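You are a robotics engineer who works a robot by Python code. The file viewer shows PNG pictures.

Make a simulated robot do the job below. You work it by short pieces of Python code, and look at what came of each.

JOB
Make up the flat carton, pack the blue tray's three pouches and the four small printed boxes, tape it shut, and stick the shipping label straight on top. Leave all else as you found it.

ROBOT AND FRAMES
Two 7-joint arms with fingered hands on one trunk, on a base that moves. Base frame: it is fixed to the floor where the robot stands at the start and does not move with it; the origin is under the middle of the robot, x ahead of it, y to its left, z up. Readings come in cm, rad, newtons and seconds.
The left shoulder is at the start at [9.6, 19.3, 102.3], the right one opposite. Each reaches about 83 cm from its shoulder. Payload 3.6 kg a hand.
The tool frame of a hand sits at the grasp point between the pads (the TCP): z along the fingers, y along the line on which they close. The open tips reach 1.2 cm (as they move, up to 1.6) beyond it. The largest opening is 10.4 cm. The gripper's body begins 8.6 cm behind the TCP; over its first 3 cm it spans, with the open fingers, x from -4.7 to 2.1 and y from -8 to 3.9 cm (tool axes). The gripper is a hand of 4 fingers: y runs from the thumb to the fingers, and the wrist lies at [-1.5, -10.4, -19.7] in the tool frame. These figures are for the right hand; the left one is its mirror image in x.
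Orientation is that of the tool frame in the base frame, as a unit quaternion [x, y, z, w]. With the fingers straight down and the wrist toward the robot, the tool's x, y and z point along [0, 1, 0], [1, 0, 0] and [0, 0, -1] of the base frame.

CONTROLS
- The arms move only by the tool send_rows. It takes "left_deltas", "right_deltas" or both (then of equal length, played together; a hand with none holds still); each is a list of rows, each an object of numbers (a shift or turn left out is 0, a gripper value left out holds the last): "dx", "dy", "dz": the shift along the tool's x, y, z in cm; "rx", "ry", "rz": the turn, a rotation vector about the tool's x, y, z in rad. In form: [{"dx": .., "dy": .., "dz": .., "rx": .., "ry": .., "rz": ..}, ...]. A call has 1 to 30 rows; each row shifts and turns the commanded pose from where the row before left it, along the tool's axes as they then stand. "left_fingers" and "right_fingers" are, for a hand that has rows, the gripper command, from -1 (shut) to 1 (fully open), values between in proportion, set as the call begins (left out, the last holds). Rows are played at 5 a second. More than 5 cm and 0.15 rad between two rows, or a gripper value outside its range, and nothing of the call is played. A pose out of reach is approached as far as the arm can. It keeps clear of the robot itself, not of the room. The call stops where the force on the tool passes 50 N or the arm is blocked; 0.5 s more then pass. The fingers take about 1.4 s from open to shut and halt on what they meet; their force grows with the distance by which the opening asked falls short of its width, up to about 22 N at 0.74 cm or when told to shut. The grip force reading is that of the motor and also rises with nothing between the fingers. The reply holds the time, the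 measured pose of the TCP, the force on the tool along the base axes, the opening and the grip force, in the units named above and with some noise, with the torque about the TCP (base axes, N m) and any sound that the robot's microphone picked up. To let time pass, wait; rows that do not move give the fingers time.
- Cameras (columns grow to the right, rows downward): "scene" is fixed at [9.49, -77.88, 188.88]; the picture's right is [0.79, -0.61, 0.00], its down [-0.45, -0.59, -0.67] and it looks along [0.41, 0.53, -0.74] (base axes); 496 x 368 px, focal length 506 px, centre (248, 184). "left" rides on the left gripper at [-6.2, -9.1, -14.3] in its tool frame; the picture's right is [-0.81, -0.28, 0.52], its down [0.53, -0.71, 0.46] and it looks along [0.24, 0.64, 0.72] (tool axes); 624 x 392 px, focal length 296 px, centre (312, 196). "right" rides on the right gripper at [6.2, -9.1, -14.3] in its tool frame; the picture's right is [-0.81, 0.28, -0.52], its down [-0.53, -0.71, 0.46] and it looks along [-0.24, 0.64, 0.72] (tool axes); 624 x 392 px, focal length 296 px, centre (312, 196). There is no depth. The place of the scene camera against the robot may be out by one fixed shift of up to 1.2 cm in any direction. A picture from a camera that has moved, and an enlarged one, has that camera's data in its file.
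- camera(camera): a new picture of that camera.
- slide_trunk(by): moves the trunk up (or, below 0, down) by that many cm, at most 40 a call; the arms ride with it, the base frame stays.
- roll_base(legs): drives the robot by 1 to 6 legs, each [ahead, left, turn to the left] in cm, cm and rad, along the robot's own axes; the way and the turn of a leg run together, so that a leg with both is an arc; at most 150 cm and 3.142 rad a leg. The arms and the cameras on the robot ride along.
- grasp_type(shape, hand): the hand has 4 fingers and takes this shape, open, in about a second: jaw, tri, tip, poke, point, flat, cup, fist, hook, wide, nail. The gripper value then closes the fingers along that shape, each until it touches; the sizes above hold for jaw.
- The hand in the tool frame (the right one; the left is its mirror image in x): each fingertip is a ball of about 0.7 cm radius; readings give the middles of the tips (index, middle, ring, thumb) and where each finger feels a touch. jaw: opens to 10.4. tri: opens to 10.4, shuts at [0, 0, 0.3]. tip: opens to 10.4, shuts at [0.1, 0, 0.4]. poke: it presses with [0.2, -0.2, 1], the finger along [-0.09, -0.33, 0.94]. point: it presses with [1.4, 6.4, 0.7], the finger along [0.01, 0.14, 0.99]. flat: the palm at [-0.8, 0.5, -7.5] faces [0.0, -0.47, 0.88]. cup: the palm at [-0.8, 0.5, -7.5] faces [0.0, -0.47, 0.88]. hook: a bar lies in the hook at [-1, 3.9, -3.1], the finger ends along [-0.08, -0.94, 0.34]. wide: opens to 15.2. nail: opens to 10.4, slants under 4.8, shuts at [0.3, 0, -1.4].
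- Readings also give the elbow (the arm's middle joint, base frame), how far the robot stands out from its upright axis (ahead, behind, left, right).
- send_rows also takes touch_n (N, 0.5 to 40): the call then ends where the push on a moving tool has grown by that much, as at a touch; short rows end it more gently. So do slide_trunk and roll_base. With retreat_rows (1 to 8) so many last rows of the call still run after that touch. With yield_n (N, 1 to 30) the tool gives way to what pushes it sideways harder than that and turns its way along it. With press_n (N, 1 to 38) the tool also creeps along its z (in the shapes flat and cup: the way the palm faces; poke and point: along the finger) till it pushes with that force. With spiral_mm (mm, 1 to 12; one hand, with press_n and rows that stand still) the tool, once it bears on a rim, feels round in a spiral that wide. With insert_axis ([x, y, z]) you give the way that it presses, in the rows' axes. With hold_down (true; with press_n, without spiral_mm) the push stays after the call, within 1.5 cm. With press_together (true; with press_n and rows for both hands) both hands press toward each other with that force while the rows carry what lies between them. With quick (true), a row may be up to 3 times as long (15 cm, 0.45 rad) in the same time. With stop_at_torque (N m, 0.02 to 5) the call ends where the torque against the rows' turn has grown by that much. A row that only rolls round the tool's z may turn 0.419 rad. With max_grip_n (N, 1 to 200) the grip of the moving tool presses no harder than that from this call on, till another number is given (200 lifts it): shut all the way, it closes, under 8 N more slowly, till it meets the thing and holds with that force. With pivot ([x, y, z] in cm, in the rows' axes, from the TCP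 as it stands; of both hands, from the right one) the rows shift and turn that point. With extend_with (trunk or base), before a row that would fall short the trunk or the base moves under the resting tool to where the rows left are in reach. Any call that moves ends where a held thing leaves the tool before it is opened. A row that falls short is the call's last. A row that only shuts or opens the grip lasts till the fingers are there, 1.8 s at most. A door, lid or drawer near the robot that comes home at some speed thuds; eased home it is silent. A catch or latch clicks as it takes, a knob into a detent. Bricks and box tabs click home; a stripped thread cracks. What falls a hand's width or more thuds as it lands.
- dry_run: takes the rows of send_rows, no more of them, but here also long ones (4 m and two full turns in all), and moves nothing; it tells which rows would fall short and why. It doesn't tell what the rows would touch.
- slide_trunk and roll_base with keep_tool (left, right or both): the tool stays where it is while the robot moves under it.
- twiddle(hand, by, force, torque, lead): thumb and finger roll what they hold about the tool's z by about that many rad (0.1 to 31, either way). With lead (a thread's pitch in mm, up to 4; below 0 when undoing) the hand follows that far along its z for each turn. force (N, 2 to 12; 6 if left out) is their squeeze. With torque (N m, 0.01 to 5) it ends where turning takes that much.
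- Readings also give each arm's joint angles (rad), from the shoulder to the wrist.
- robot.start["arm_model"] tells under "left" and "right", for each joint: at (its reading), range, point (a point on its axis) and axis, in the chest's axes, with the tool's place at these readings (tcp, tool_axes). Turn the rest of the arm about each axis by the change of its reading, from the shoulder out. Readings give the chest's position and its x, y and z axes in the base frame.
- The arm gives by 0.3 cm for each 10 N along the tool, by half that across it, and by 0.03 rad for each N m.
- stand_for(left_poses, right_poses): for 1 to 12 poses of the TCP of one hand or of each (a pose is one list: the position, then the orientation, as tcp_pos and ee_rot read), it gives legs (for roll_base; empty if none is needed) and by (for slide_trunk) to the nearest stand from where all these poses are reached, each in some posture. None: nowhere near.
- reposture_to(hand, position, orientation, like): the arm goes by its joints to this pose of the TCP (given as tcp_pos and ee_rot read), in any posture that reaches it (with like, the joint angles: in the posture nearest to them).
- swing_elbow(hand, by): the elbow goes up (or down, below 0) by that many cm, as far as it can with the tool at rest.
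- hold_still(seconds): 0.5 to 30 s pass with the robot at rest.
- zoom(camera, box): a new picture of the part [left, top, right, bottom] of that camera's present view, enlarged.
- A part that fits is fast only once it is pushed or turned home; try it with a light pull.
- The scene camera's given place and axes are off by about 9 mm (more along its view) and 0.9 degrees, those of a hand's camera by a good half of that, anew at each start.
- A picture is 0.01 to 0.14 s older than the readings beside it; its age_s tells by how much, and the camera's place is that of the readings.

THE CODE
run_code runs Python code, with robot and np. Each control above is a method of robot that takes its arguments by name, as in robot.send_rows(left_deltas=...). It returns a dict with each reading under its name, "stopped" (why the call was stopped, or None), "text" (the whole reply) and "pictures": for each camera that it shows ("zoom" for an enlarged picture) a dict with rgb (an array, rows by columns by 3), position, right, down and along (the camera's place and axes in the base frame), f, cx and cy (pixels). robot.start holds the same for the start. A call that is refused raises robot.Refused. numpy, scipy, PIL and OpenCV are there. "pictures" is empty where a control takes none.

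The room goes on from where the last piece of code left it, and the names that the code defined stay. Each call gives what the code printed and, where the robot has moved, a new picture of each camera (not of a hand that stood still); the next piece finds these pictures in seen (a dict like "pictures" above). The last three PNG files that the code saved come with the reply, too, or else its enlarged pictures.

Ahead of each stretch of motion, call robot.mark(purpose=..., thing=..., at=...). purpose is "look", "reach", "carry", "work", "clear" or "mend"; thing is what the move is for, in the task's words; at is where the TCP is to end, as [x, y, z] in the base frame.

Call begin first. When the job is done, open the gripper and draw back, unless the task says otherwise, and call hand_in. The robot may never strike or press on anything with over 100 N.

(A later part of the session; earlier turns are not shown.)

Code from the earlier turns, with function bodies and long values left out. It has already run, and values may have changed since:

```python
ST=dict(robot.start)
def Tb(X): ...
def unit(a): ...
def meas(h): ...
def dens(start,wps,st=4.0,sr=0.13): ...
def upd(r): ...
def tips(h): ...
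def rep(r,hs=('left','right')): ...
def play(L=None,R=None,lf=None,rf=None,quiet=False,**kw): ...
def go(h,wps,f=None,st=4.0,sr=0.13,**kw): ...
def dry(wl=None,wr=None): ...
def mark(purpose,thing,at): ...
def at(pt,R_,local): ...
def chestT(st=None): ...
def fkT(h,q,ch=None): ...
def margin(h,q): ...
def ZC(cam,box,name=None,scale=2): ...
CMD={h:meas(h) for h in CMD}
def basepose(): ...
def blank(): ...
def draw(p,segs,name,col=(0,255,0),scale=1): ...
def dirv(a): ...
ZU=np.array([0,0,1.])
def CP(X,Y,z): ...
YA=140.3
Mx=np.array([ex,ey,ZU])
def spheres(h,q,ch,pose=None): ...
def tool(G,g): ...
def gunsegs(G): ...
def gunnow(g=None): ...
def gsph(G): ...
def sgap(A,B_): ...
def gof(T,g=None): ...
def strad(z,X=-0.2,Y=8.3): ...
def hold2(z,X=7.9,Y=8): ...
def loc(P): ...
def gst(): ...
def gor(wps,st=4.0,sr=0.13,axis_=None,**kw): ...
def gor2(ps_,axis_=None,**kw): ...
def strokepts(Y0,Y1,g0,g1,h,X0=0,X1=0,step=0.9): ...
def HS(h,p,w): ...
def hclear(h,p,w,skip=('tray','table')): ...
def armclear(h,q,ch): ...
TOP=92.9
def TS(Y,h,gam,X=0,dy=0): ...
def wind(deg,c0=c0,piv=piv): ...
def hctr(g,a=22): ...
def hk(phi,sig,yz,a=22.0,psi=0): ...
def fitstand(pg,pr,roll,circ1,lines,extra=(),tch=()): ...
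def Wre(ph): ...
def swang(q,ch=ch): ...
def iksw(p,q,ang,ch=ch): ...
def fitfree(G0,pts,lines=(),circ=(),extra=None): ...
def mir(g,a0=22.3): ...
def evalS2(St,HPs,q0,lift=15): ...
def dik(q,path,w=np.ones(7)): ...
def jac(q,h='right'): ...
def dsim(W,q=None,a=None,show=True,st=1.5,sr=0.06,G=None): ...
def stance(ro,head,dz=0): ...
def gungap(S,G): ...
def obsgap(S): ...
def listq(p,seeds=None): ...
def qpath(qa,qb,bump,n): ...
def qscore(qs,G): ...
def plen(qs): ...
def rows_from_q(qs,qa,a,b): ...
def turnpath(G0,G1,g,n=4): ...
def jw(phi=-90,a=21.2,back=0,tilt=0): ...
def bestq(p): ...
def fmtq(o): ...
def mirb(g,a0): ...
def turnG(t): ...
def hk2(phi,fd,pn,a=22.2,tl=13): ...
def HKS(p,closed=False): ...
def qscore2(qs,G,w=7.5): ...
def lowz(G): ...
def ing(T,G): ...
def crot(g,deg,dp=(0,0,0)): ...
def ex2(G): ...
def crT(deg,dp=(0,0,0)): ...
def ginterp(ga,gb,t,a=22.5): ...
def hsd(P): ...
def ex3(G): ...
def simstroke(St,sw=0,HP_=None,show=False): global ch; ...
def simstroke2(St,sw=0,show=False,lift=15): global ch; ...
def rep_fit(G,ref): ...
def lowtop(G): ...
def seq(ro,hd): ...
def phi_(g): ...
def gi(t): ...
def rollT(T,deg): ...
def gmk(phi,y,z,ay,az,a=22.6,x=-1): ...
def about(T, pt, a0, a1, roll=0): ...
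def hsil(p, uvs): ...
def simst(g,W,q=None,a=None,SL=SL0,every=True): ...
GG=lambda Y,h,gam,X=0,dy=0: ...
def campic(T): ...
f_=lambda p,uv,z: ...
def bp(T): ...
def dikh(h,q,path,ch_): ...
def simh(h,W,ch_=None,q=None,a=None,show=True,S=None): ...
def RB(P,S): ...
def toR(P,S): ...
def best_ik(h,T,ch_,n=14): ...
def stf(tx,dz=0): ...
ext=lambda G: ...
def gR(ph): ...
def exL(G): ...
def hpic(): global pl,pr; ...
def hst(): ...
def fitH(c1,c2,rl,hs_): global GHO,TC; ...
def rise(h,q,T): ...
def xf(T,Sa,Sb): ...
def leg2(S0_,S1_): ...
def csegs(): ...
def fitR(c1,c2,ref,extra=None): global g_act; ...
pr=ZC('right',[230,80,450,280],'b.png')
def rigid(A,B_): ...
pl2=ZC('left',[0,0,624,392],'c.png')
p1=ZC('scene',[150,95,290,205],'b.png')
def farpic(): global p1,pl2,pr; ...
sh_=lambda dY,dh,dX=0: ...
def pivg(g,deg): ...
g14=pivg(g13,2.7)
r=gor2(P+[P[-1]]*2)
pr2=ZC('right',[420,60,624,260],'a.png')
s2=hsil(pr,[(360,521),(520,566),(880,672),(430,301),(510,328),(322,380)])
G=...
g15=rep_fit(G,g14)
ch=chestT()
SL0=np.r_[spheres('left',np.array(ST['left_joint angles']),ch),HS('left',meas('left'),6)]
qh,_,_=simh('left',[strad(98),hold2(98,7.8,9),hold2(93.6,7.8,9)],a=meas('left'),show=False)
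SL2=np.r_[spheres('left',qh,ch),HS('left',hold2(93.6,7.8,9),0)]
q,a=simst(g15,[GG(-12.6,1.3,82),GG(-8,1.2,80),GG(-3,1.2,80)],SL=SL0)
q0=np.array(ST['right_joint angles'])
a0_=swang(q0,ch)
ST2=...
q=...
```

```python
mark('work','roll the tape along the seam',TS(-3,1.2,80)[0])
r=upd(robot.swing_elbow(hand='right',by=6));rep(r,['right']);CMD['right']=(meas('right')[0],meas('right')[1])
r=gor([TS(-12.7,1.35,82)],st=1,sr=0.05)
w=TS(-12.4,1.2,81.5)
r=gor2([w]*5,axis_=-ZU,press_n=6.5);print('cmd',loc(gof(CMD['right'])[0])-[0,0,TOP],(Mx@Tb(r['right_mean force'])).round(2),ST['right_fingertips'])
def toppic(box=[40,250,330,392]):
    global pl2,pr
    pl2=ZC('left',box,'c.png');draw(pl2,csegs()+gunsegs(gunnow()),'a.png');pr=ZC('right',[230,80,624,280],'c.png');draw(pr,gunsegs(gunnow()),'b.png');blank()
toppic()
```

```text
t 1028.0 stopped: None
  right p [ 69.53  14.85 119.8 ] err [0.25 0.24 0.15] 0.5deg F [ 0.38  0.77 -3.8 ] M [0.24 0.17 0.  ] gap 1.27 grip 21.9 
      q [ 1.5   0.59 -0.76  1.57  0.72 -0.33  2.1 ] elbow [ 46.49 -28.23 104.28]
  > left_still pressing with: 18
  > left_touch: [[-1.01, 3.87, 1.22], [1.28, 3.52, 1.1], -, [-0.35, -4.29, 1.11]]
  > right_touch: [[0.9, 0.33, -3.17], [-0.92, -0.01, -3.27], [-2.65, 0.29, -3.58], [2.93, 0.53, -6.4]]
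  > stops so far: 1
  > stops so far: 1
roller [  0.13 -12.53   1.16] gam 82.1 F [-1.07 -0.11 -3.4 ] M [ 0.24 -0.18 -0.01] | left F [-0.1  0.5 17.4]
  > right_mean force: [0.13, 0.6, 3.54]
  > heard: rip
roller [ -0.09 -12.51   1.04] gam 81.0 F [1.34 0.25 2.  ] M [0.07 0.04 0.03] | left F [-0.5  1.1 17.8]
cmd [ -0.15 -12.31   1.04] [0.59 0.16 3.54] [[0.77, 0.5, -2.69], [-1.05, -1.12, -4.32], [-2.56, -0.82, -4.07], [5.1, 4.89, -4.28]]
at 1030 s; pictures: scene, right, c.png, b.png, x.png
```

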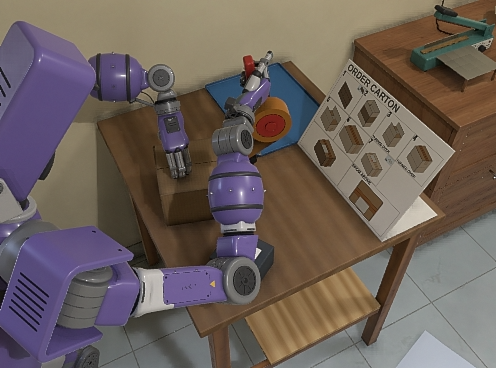

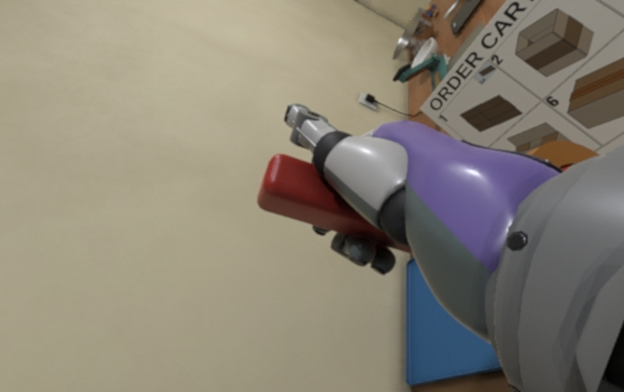

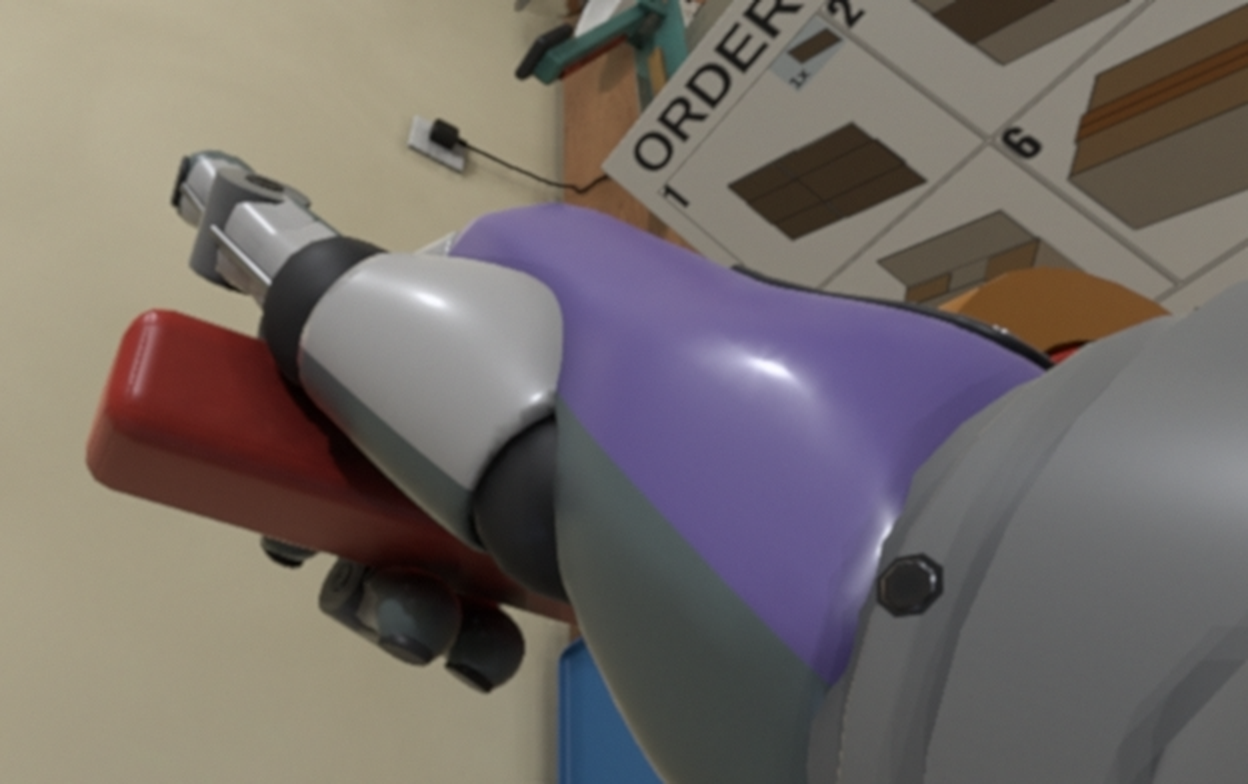

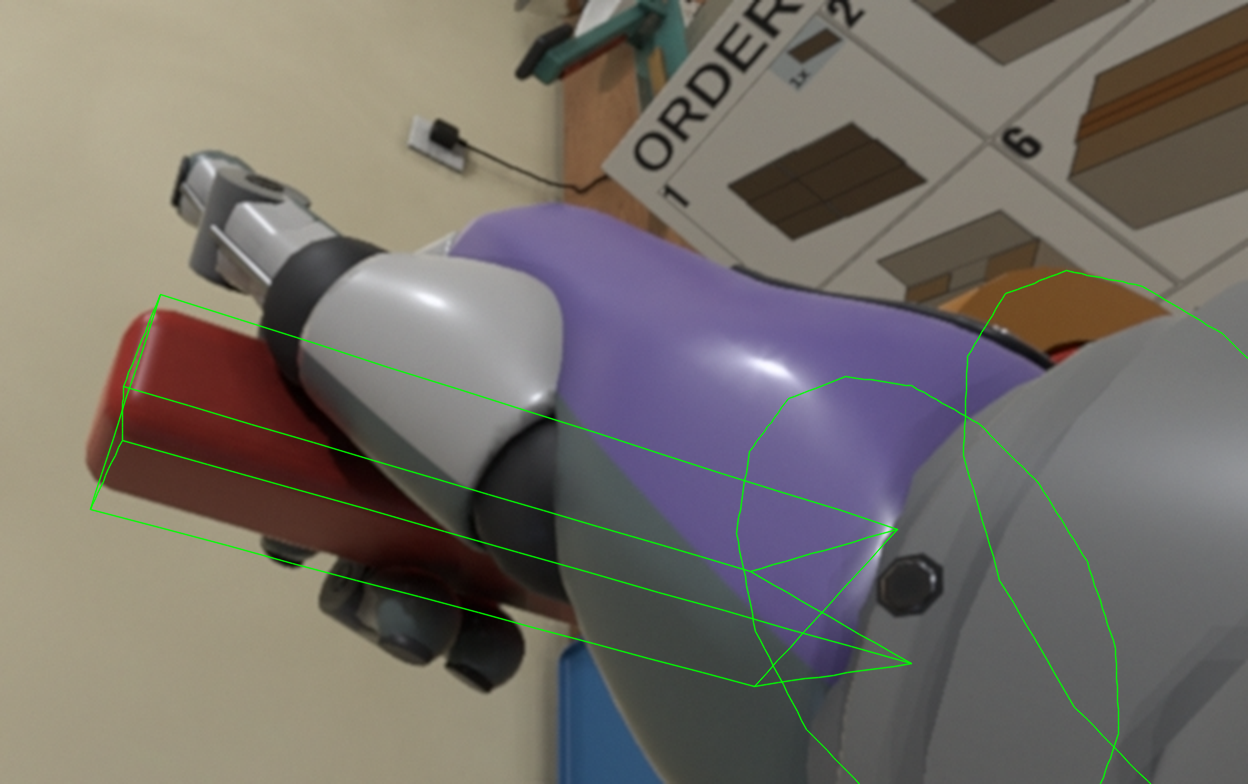

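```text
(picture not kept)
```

```python
def toppic(box=[40,230,330,392]):
    global pl2,pr
    pl2=ZC('left',box,'c.png');pr=ZC('right',[230,80,624,280],'b.png');draw(pr,gunsegs(gunnow()),'b.png');draw(pl2,csegs()+gunsegs(gunnow()),'a.png');blank()
P=strokepts(-12.3,-6.5,81.3,78,1.0,-0.15,-0.1,0.62)
r=gor2(P+[P[-1]]*2,axis_=-ZU,press_n=6.5);print('cmd',loc(gof(CMD['right'])[0])-[0,0,TOP],(Mx@Tb(r['right_mean force'])).round(2),ST['right_fingertips'],np.array(ST['right_joint angles']))
toppic()
```

```text
> right_mean force: [0.63, -0.67, 2.55]
  > heard: rip
roller [-0.07 -6.77  1.09] gam 77.4 F [-0.07 -1.39  3.5 ] M [-0.2   0.1   0.04] | left F [ 0.2  0.2 17.2]
cmd [-0.12 -6.51  1.06] [-0.3  -0.87  2.55] [[0.77, 0.5, -2.69], [-0.87, -1.25, -4.38], [-2.56, -0.82, -4.07], [5.21, 4.75, -4.35]] [ 1.25  0.33 -0.56  1.91  0.11 -0.71  2.2 ]
at 1033 s; pictures: scene, right, b.png, a.png, x.png
```

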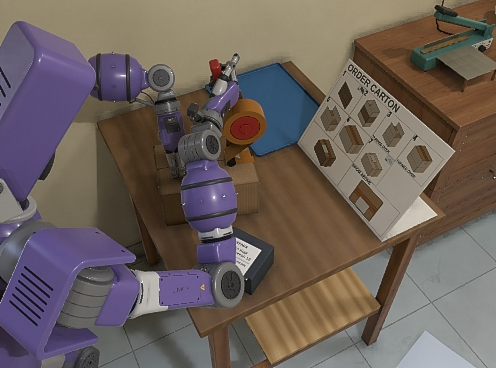

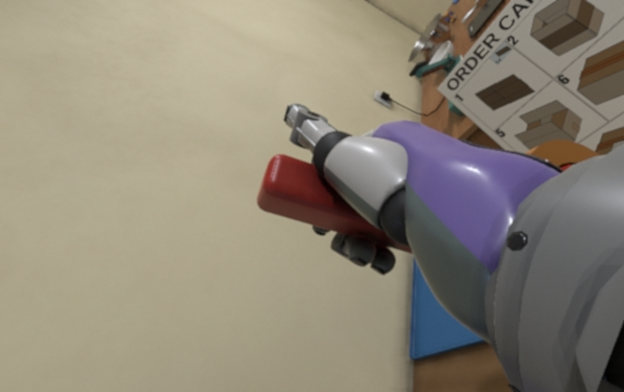

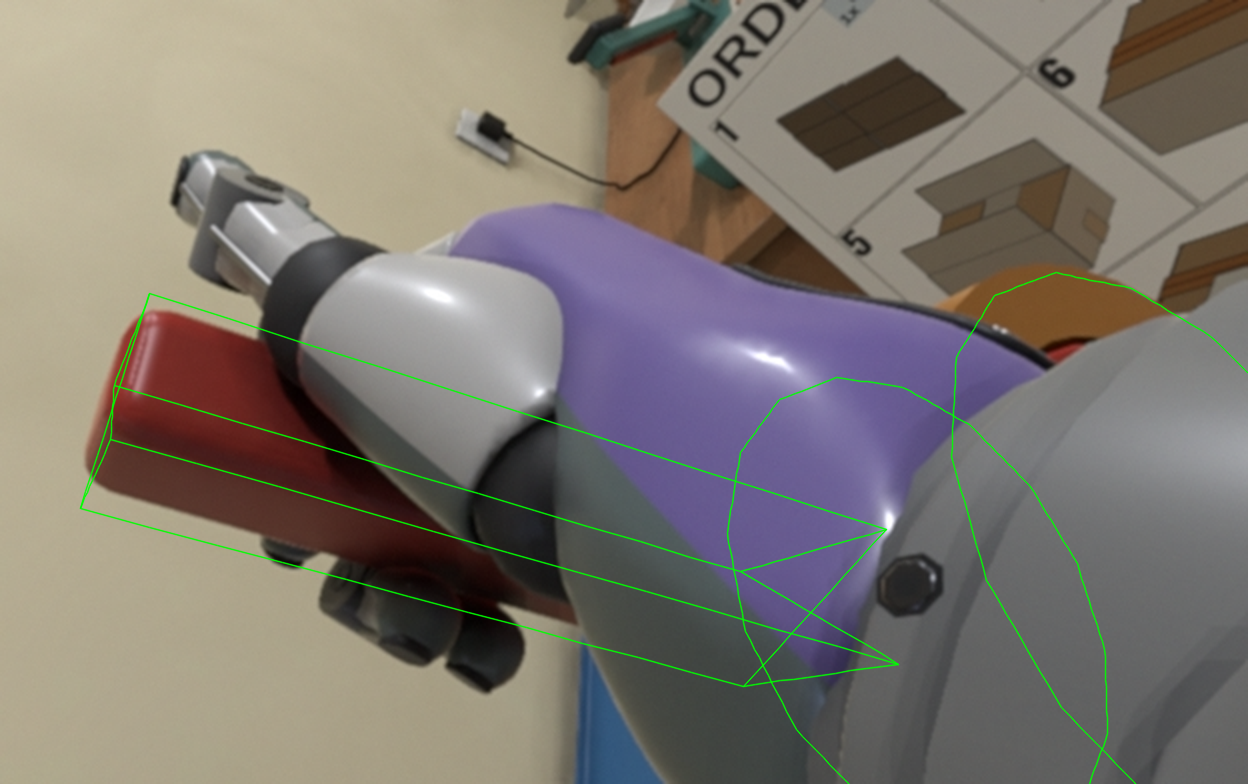

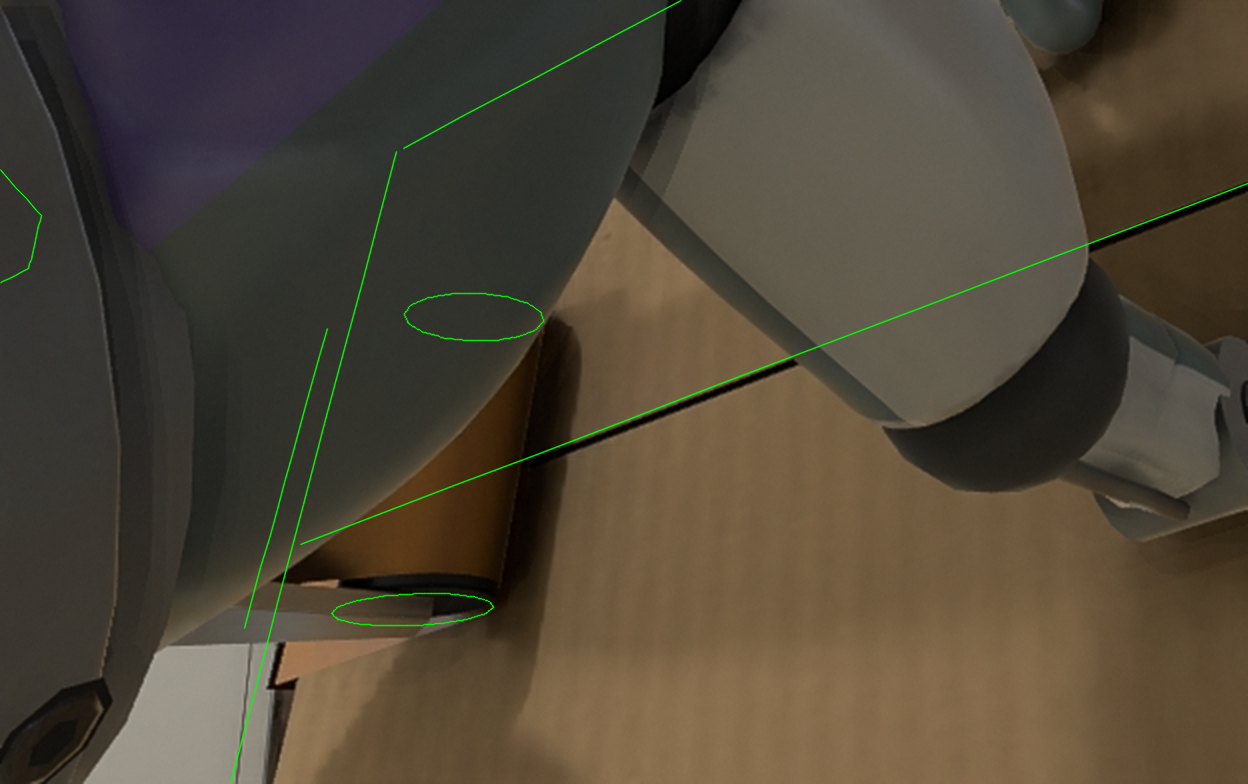

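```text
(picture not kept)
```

```python
P=strokepts(-6.5,-2.8,78,78,1.02,-0.1,0.1,0.62)
r=gor2(P+[P[-1]]*2,axis_=-ZU,press_n=6.5);print('cmd',loc(gof(CMD['right'])[0])-[0,0,TOP],(Mx@Tb(r['right_mean force'])).round(2),np.array(ST['right_joint angles']))
toppic()
ch=chestT();qR=np.array(ST['right_joint angles']);qL=np.array(ST['left_joint angles'])
ST3=[GG(4,1.2,72),GG(12,1.2,54),GG(14.2,0,44),GG(14.2,-5,38),GG(14.2,-5,52)]
ps_=dens(CMD['right'],[tool(G,g15) for G in ST3],2,0.06);o=dikh('right',qR,ps_,ch)
RSS=[np.r_[spheres('right',x,ch),HKS(p,True),gsph(gof(p,g15))] for x,p in zip(o,ps_)]
print(np.array(ST['left_fingertips']))
def hold4(z,X,Y,lam,yaw,w=7.5):
    rg=np.array([2.8,w/2+0.8,0.03]);th=np.array([-0.05,-w/2-0.7,0.23])
    d=unit(rg-th);zt=unit(np.array([0,0,1.])-d*d[2]);A=np.column_stack([np.cross(d,zt),d,zt])
    dw=-dirv(YA+yaw);zw=-np.cos(np.radians(lam))*ZU-np.sin(np.radians(lam))*dirv(YA+yaw-90);Bw=np.column_stack([np.cross(dw,zw),dw,zw])
    return at(CP(X,Y,z),Bw@A.T,(rg+th)/2)
for X,Y,lam,yaw in[(7,3,25,0),(7,3,35,0),(7,0,30,0),(7,-2,30,0),(6.8,0,30,-15),(7,3,45,0),(7,0,20,0)]:
    T=hold4(93.7,X,Y,lam,yaw);pl_=dens(meas('left'),[strad(98),(T[0]+[0,0,4],T[1]),T],2,0.08);oL_=dikh('left',qL,pl_,ch)
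    e=max(np.linalg.norm(fkT('left',x,ch)[0]-p[0]) for x,p in zip(oL_,pl_));SLx=np.r_[spheres('left',oL_[-1],ch),HS('left',T,7.5)]
    print(X,Y,lam,yaw,'e%.1f m%.2f'%(e,min(margin('left',x) for x in oL_)),oL_[-1].round(1),'gap',min(sgap(SLx,s) for s in RSS),'path',min(sgap(HS('left',p,7.5),RSS[0]) for p in pl_),hclear('left',T,7.5)[0],armclear('left',oL_[-1],ch))
```

```text
> right_mean force: [0.67, -0.48, 3.01]
  > heard: rip
roller [ 0.15 -3.09  1.16] gam 77.5 F [-0.08 -0.49  1.7 ] M [-0.17 -0.02  0.05] | left F [-0.2  0.2 17.7]
cmd [ 0.14 -2.88  1.13] [-0.12 -0.82  3.01] [ 1.21  0.26 -0.58  1.99  0.02 -0.8   2.2 ]
[[-0.55  3.68  0.42]
 [ 1.1   3.64  0.3 ]
 [ 2.78  3.83  0.  ]
 [ 0.01 -3.91  0.25]]
7 3 25 0 e0.0 m0.55 [ 2.1  0.5 -1.8  1.1 -0.6  1.   2.4] gap 0.5 path -0.6 -0.2 (15.0, 'carton')
7 3 35 0 e0.0 m0.61 [ 2.   0.5 -1.7  0.9 -0.5  1.2  2.3] gap 0.7 path -0.5 -0.2 (14.5, 'carton')
7 0 30 0 e0.0 m0.61 [ 2.   0.4 -1.8  0.7 -0.5  1.1  2.3] gap -1.3 path -1.6 -0.2 (13.8, 'carton')
7 -2 30 0 e0.0 m0.48 [ 2.   0.2 -1.7  0.5 -0.5  1.2  2.3] gap -4.4 path -2.0 -0.2 (12.9, 'carton')
6.8 0 30 -15 e1.6 m0.19 [ 1.9  0.1 -1.1  0.2 -1.2  1.6  2.1] gap -5.4 path -1.6 -0.2 (12.4, 'carton')
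7 3 45 0 e0.0 m0.54 [ 1.9  0.4 -1.7  0.6 -0.4  1.4  2.3] gap -1.8 path -0.4 -0.2 (12.4, 'carton')
7 0 20 0 e0.0 m0.54 [ 2.1  0.4 -1.8  1.  -0.7  1.   2.4] gap 0.6 path -1.7 -0.2 (15.1, 'carton')
at 1035 s; pictures: scene, right, b.png, a.png, x.png
```

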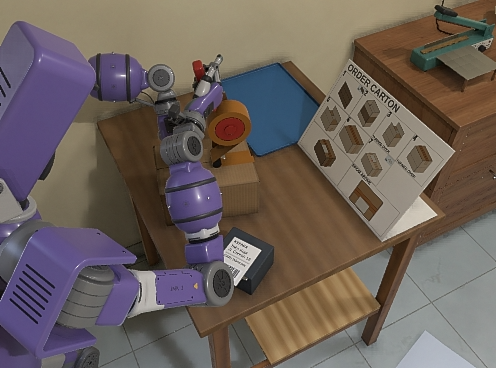

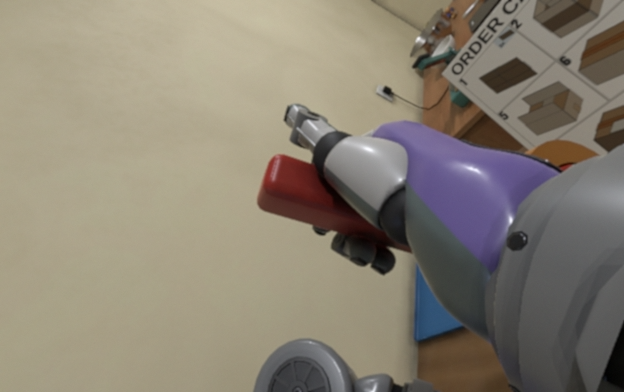

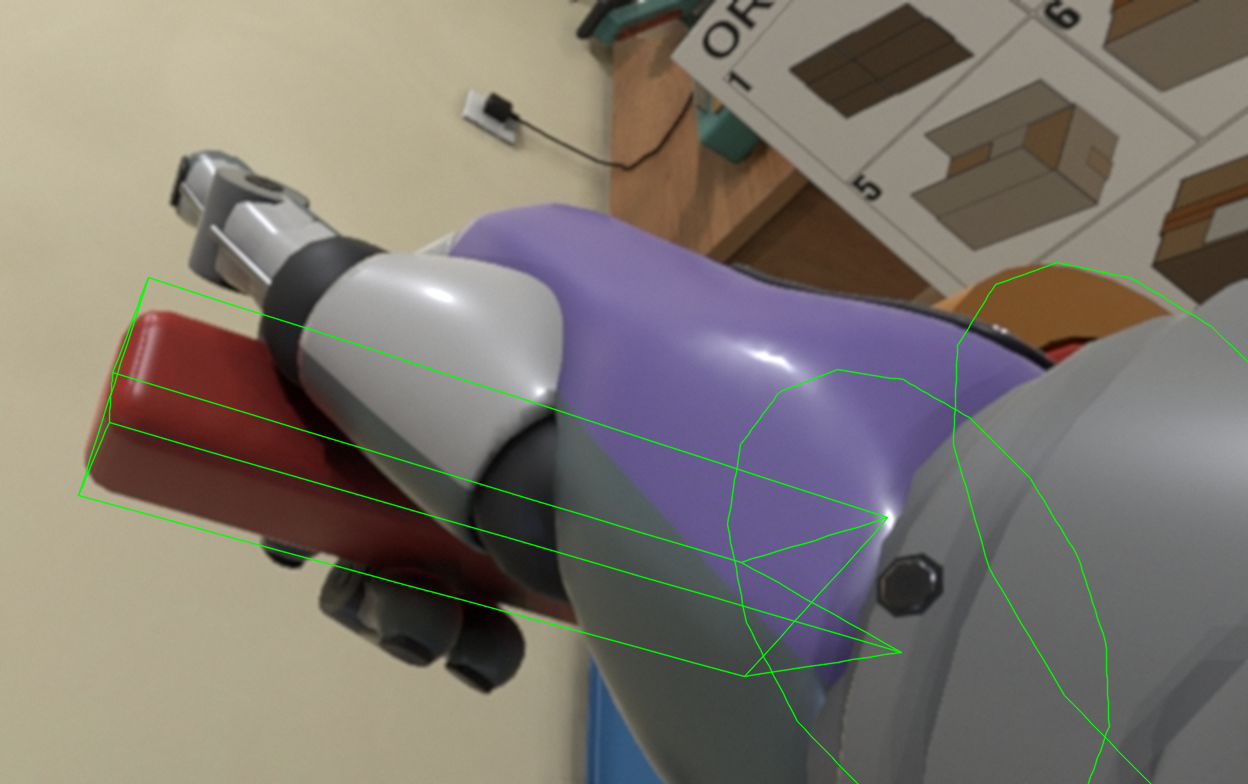

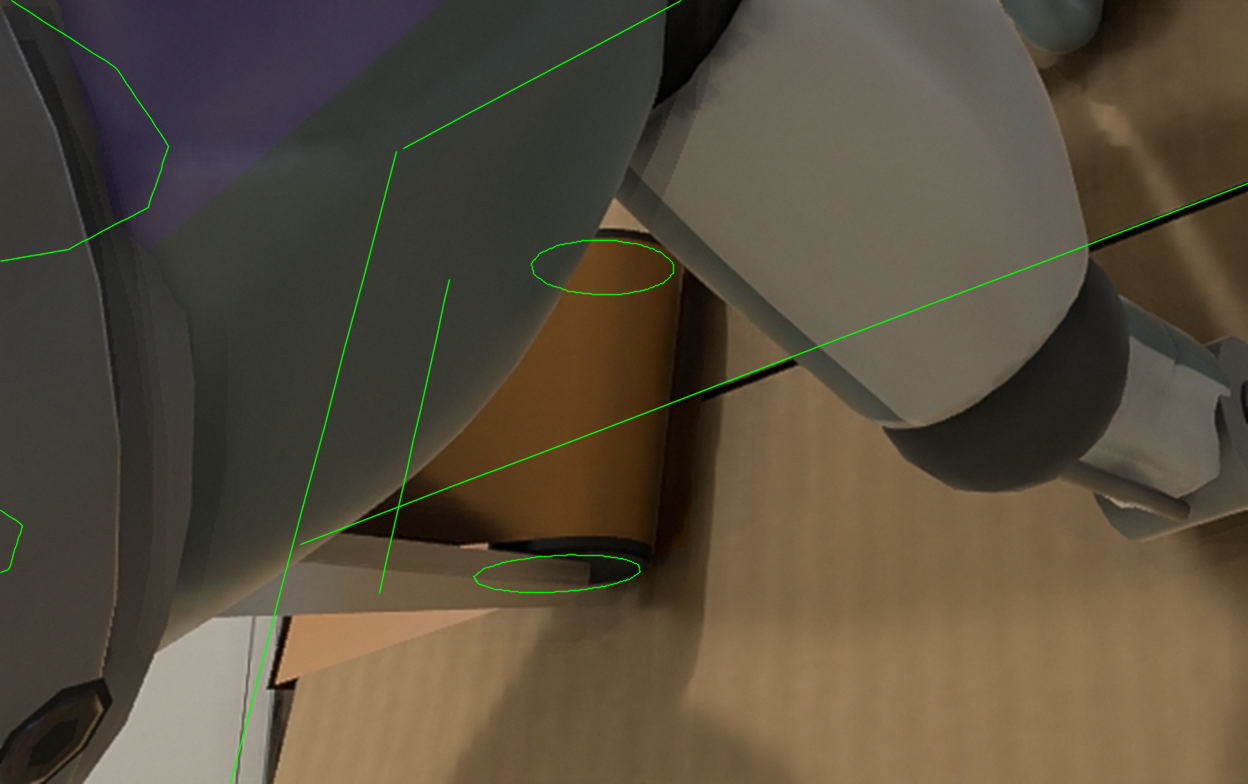

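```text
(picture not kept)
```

```python
Lm=meas('left')
for Yh in(0,2,-2):
    WL=[(Lm[0]+[0,0,3.5],Lm[1]),strad(98.5,12.5,7),strad(98.5,12.5,Yh)]
    pl_=dens(Lm,WL,2,0.08);oL_=dikh('left',qL,pl_,ch)
    g1=min(sgap(np.r_[spheres('left',x,ch),HS('left',p,6)],RSS[0]) for x,p in zip(oL_,pl_))
    SLx=np.r_[spheres('left',oL_[-1],ch),HS('left',pl_[-1],6)];g2=min(sgap(SLx,s) for s in RSS)
    k=int(np.argmin([abs(loc(gof(p,g15)[0])[1]-12) for p in ps_]))
    pl3=dens(WL[-1],[strad(97,-0.2,Yh),strad(94.1,-0.2,Yh)],2,0.08);oL3=dikh('left',oL_[-1],pl3,ch)
    g3_=min(sgap(np.r_[spheres('left',x,ch),HS('left',p,6)],RSS[k]) for x,p in zip(oL3,pl3));SLy=np.r_[spheres('left',oL3[-1],ch),HS('left',pl3[-1],6)]
    print(Yh,g1,g2,g3_,min(sgap(SLy,s) for s in RSS[k:]),oL_[-1].round(1),oL3[-1].round(1),np.linalg.norm(fkT('left',oL3[-1],ch)[0]-pl3[-1][0]).round(2),min(armclear('left',x,ch) for x in oL_+oL3))
    dry(WL+[strad(97,-0.2,Yh),strad(94.1,-0.2,Yh)],None)
blank()
```

```text
0 2.8 -4.2 -5.0 -5.5 [ 2.1  0.2 -1.5  0.4 -1.   1.8  1.3] [ 2.   0.1 -1.4  0.6 -1.1  1.6  1.5] 0.0 (15.0, 'carton')
left hand would fall short: row 2, 3, 4 (row 2: the arm is stretched; short by 1.5 cm and 0.0 rad; another posture of the arm reaches the last pose; with extend_with the robot looks for a place from which the rows are in reach)
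left fingertips at the last pose, as now bent (base frame): [[56.5, 1.3, 92.6], [58.2, 0.9, 92.7], [59.7, 0.2, 93.0], [59.4, 8.4, 92.7]]
2 2.8 -4.1 -5.2 -6.3 [ 2.1  0.2 -1.6  0.4 -1.   1.8  1.3] [ 2.  -0.1 -1.3  0.2 -1.2  1.8  1.3] 3.96 (14.6, 'carton')
left hand would fall short: row 2, 3, 4 (row 2: the arm is stretched; short by 1.5 cm and 0.0 rad; another posture of the arm reaches the last pose; with extend_with the robot looks for a place from which the rows are in reach)
left fingertips at the last pose, as now bent (base frame): [[54.7, 2.2, 92.6], [56.4, 1.8, 92.7], [57.9, 1.1, 93.0], [57.6, 9.3, 92.7]]
-2 2.8 -4.3 -6.7 -6.7 [ 2.1  0.2 -1.5  0.4 -1.   1.8  1.3] [ 2.  -0.1 -1.3  0.2 -1.3  1.7  1.4] 0.68 (15.3, 'carton')
left hand would fall short: row 2, 3, 4, 5 (row 2: the arm is stretched; short by 1.5 cm and 0.0 rad; the last pose is in reach with the trunk moved by -5.0 cm; with extend_with the robot looks for a place from which the rows are in reach)
left fingertips at the last pose, as now bent (base frame): [[58.3, 0.4, 92.6], [59.9, 0.0, 92.7], [61.5, -0.7, 93.0], [61.2, 7.4, 92.7]]
at 1035 s; pictures: scene, x.png
```

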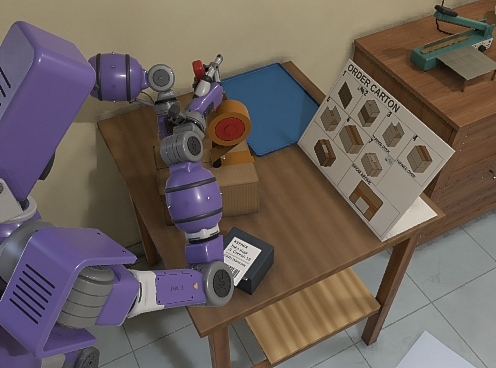

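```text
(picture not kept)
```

```python
WL=[(Lm[0]+[0,0,3.5],Lm[1]),hold2(98,7.8,9),hold2(94.7,7.6,8.8)]
pl_=dens(Lm,WL,2,0.08);oL_=dikh('left',qL,pl_,ch)
g1=min(sgap(np.r_[spheres('left',x,ch),HS('left',p,3)],RSS[0]) for x,p in zip(oL_,pl_));SLx=np.r_[spheres('left',oL_[-1],ch),HS('left',hold2(93.6,7.6,8.8),0)];g2=min(sgap(SLx,s) for s in RSS);print(g1,g2)
CMD['left']=Lm;d=dry(WL,None)
if g1>1 and 'every' in d['text']:
    mark('reach','hold the carton beside the seam',hold2(93.6,7.6,8.8)[0])
    r=go('left',[WL[0]],st=2,quiet=True);CMD['left']=(meas('left')[0],Lm[1])
    r=go('left',WL[1:],f=-1,st=2.2,sr=0.11,quiet=True);print([loc(t) for t in tips('left')]);gst()
    if not r['stopped']:
        mark('work','hold the carton down',hold2(93.6,7.3,8.5)[0])
        ax=[float(x) for x in CMD['left'][1].T@(-ZU)];w=hold2(93.5,7.3,8.4)
        r=play(L=[hold2(94.1,7.6,8.8),hold2(93.7,7.5,8.65),w,w,w,w],press_n=30,hold_down=True,insert_axis=ax,quiet=True);print([loc(t) for t in tips('left')],(Mx@Tb(r['left_mean force'])).round(1));gst()
pl2=ZC('left',[150,0,520,360],'c.png');draw(pl2,csegs()+gunsegs(gunnow()),'a.png');blank()
```

```text
2.3 1.3
every row is in reach
left fingertips at the last pose, as now bent (base frame): [[54.4, 11.6, 95.7], [55.2, 12.7, 94.6], [56.3, 13.6, 93.7], [49.0, 16.9, 95.6]]
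t 1035.7 stopped: stopped in row 2 (left hand): the held thing left the tool; the commanded pose is now the measured one
  left p [48.48 17.02 94.97] err [-0.13  0.21 -2.58] 0.3deg F [-0.28 -0.15  0.7 ] M [0.01 0.01 0.01] gap 5.95 grip 0.3 
      q [ 2.12  0.45 -1.75  1.22 -0.81  1.37  1.65] elbow [ 24.08  33.4  117.84]
  > right_touch: [[0.9, 0.27, -3.08], [-0.97, -0.09, -3.27], [-2.57, 0.18, -3.71], [2.95, 0.62, -6.37]]
  > left joints allow a turn about the tool's z of: [0.698, -1.047]
  > stops so far: 1
  > stopped in row 2 (left hand): the held thing left the tool; the commanded pose is now the measured one
[array([ 5.16,  9.68, 96.8 ]), array([ 6.39,  9.28, 95.63]), array([ 7.89,  8.98, 94.68]), array([ 5.9 ,  9.79, 96.42])]
roller [ 0.26 -3.14  1.32] gam 77.5 F [ 1.75 -0.11 -3.  ] M [ 0.2  -0.15  0.04] | left F [0.1 0.7 0.1]
[array([ 4.67,  8.8 , 95.13]), array([ 5.91,  8.38, 93.98]), array([ 7.77,  8.98, 93.69]), array([ 5.41,  8.9 , 94.75])] [-4.3 -4.8 25.6]
roller [ 0.12 -3.09  1.23] gam 77.6 F [ 0.47 -1.11 -3.3 ] M [ 0.24 -0.14 -0.01] | left F [-5.4 -5.5 28. ]
at 1041 s; pictures: scene, left, c.png, a.png, x.png
```

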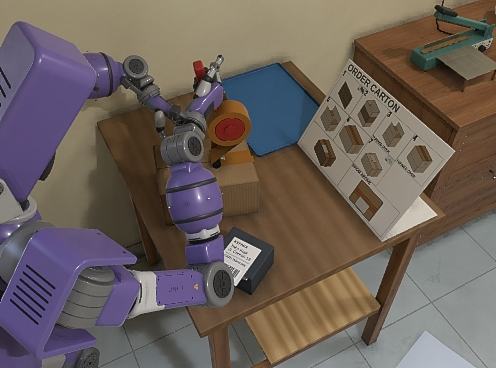

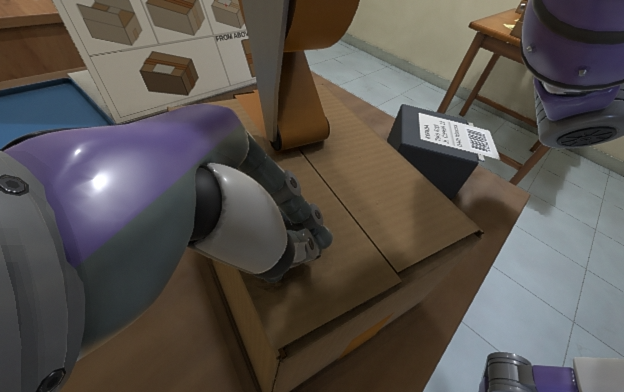

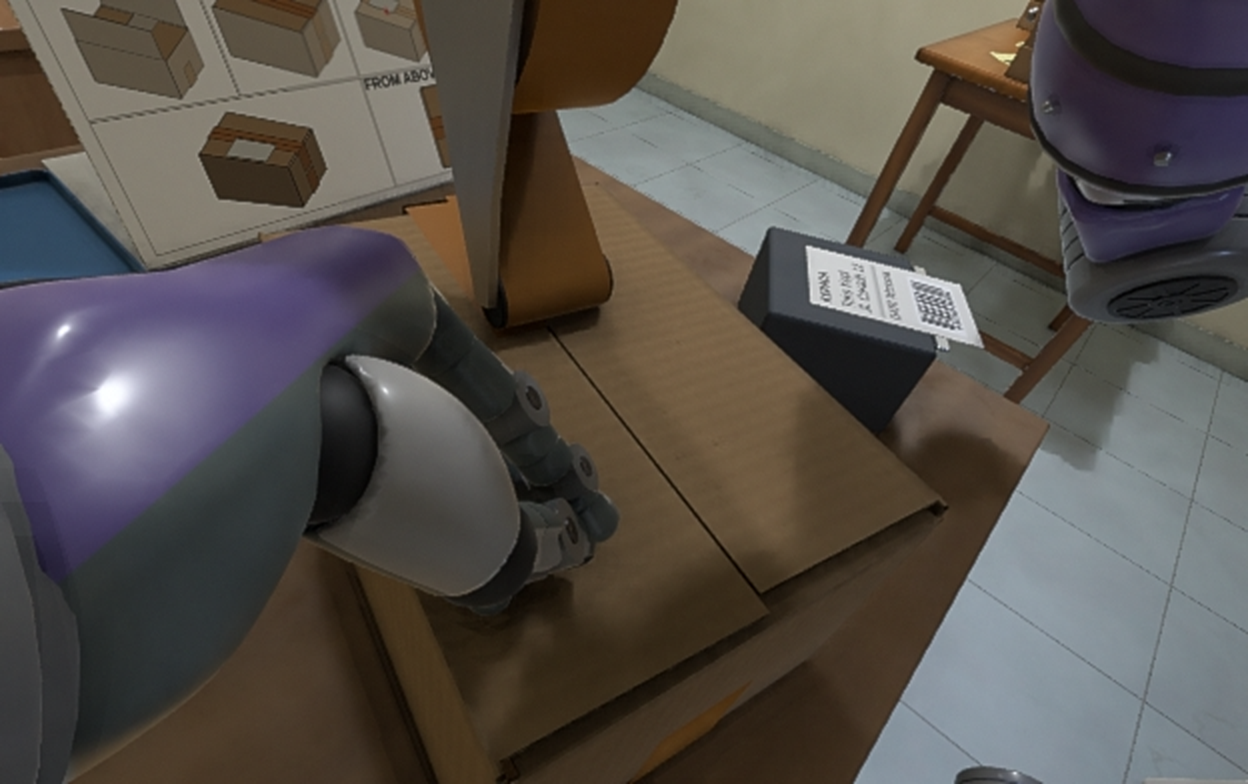

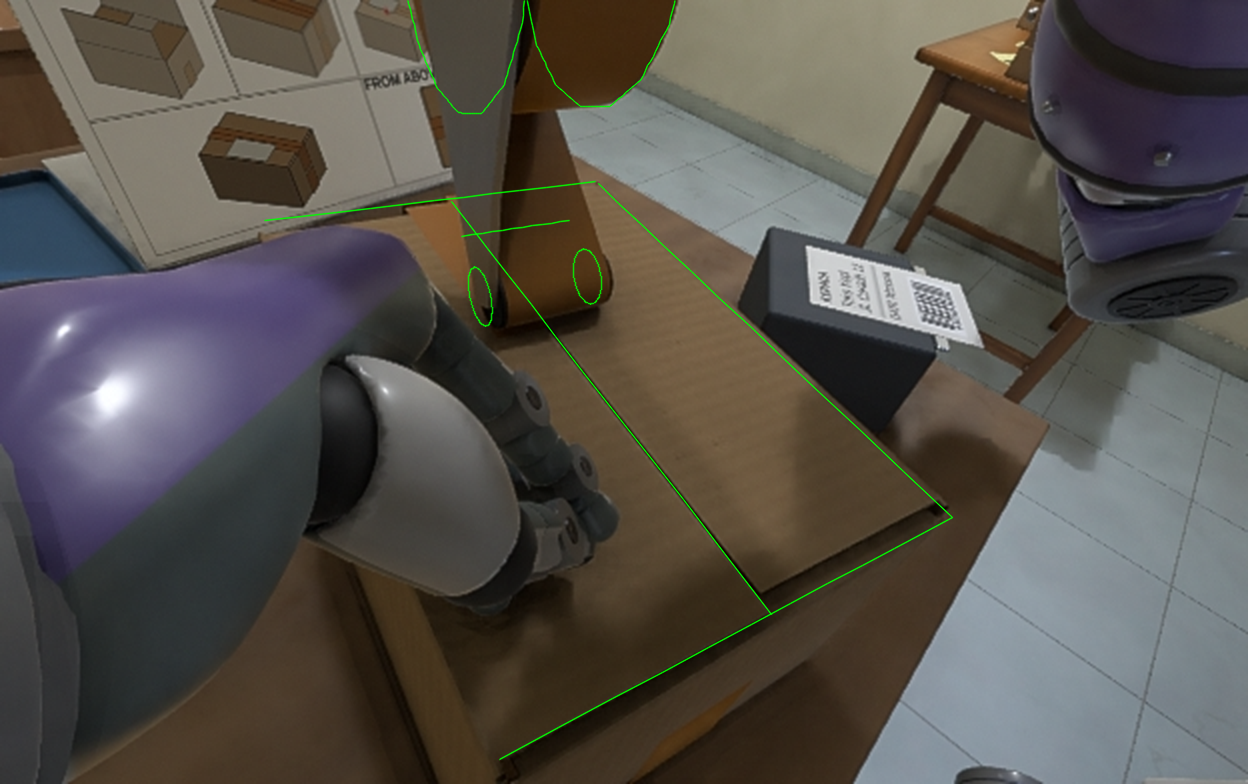

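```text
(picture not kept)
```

```python
mark('work','roll the tape along the seam',TS(12,1.0,54,0.4)[0])
w=TS(-3.0,1.02,77.8,0.14)
r=gor2([w]*4,axis_=-ZU,press_n=6.5)
hc_=(loc(gof(CMD['right'])[0])-[0,0,TOP])[2];print(hc_)
P=strokepts(-3,4,77.8,72,min(hc_,1.1),0.14,0.35,0.64)
r=gor2(P+[P[-1]]*2,axis_=-ZU,press_n=6.5);print('cmd',loc(gof(CMD['right'])[0])-[0,0,TOP],(Mx@Tb(r['right_mean force'])).round(2),np.array(ST['right_joint angles']),r.get('left_touch'))
pl2=ZC('left',[200,0,520,330],'c.png');draw(pl2,csegs()+gunsegs(gunnow()),'a.png');blank()
```

```text
> right_mean force: [-0.22, 0.82, 3.78]
roller [-0.03 -3.04  1.22] gam 77.3 F [-0.11  1.3   3.1 ] M [ 0.18 -0.04 -0.01] | left F [-4.7 -5.9 29. ]
1.1999999999999886
  > right_mean force: [0.38, -0.28, 2.74]
  > heard: rip, rip
roller [0.39 3.25 1.13] gam 70.6 F [-0.79 -1.09  2.4 ] M [-0.33  0.12  0.01] | left F [-4.2 -7.  28.5]
cmd [0.49 3.84 0.96] [-0.07 -0.47  2.74] [ 1.11  0.1  -0.7   2.12 -0.23 -0.9   2.12] [None, None, [2.92, -0.93, 0.08], None]
at 1045 s; pictures: scene, right, c.png, a.png, x.png
```

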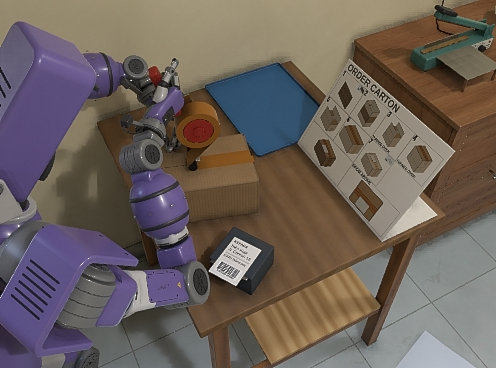

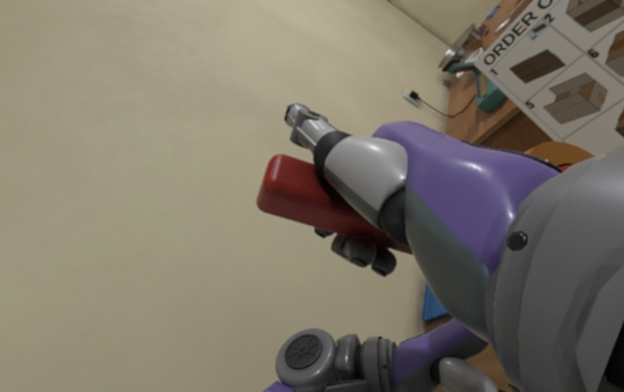

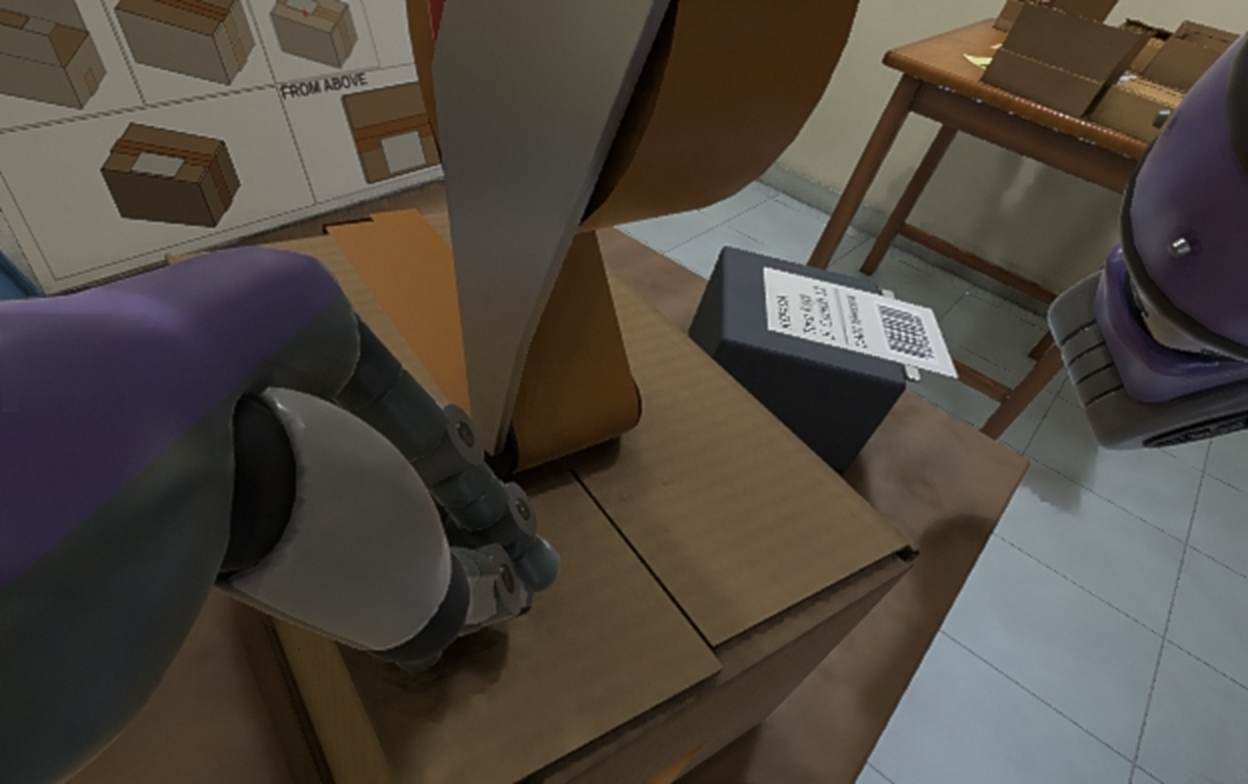

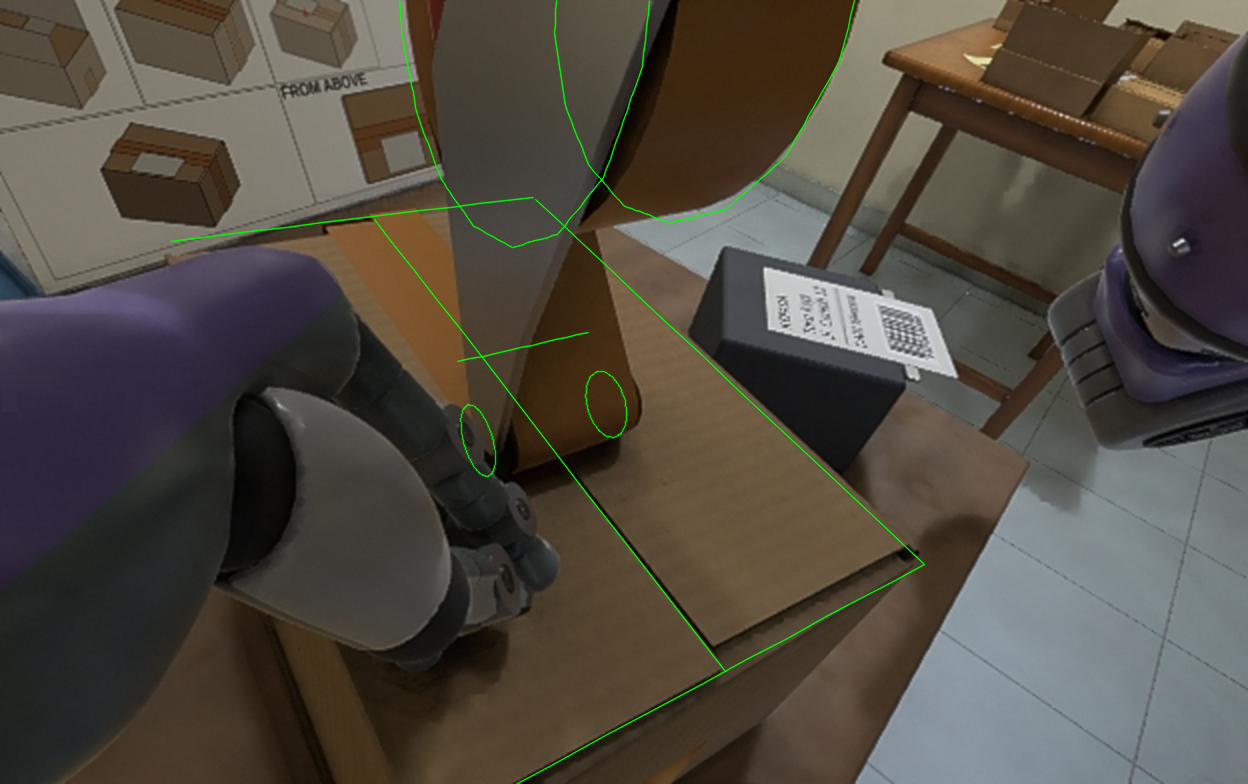

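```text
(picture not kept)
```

```python
qR=np.array(ST['right_joint angles']);qL=np.array(ST['left_joint angles']);ch=chestT()
SLx=np.r_[spheres('left',qL,ch),HS('left',meas('left'),0)]
def gapinfo(A,B_):
    D=np.linalg.norm(A[:,None,:3]-B_[None,:,:3],axis=-1)-A[:,None,3]-B_[None,:,3];i=np.unravel_index(D.argmin(),D.shape);return round(float(D.min()),1),int(i[0]),int(i[1])
for seq in([(6,1.2,69),(8,1.2,65),(10,1.2,60),(12.3,1.2,54),(14.2,0,44),(14.2,-5,38),(14.2,-5,52)],):
    q=qR;a=CMD['right']
    for Y,h,gm in seq:
        G=GG(Y,h,gm,-0.1);w=tool(G,g15);q=dikh('right',q,dens(a,[w],1.5,0.06),ch)[-1];a=w
        print(Y,h,gm,q.round(2),'hand',gapinfo(SLx,np.r_[spheres('right',q,ch),HKS(w,True)]),'gun',gapinfo(SLx,gsph(G)),armclear('right',q,ch),toR(fkT('right',q,ch)[2][3],basepose()).round(0))
print(len(spheres('left',qL,ch)))
Lm=meas('left');print('L cam',loc(Lm[0]+Lm[1]@[-6.2,-9.1,-14.3]),'wrist',loc(Lm[0]+Lm[1]@[1.5,-10.4,-19.7]))
dry(None,[TS(12.3,1.1,54,0.45),TS(14.2,0,44,0.45),TS(14.2,-5,38,0.45),TS(14.2,-5,52,0.45)]);blank()
```

```text
6 1.2 69 [ 1.08  0.06 -0.76  2.18 -0.31 -0.94  2.1 ] hand (8.5, 13, 27) gun (1.8, 14, 31) (4.9, 'label') [ 26. -19.  92.]
8 1.2 65 [ 1.04  0.02 -0.84  2.2  -0.43 -0.96  2.08] hand (7.2, 13, 27) gun (1.2, 14, 2) (5.9, 'label') [ 25. -18.  91.]
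10 1.2 60 [ 1.01 -0.02 -0.94  2.2  -0.56 -0.95  2.05] hand (6.9, 13, 26) gun (1.5, 14, 5) (6.6, 'table') [ 24. -16.  91.]
12.3 1.2 54 [ 0.97 -0.06 -1.06  2.18 -0.72 -0.94  2.02] hand (6.3, 7, 27) gun (2.7, 23, 2) (7.0, 'table') [ 23. -15.  90.]
14.2 0 44 [ 0.9  -0.07 -1.21  2.11 -0.96 -0.88  2.03] hand (4.2, 1, 47) gun (4.0, 23, 5) (7.6, 'table') [ 20. -15.  89.]
14.2 -5 38 [ 0.82 -0.   -1.29  1.97 -1.25 -0.77  2.23] hand (6.0, 6, 16) gun (5.0, 24, 17) (7.8, 'table') [ 18. -17.  87.]
14.2 -5 52 [ 0.83 -0.01 -1.16  2.08 -1.   -0.82  2.21] hand (5.9, 7, 16) gun (3.6, 23, 19) (7.5, 'table') [ 19. -16.  88.]
14
L cam [ 12.14  16.47 109.84] wrist [ 21.54  15.58 108.83]
every row is in reach
right fingertips at the last pose, as now bent (base frame): [[35.4, 19.9, 109.5], [34.3, 18.5, 107.3], [35.4, 18.5, 106.0], [37.1, 17.8, 115.5]]
at 1045 s; pictures: scene, x.png
```

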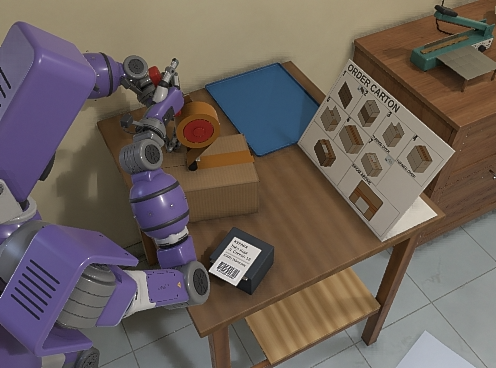

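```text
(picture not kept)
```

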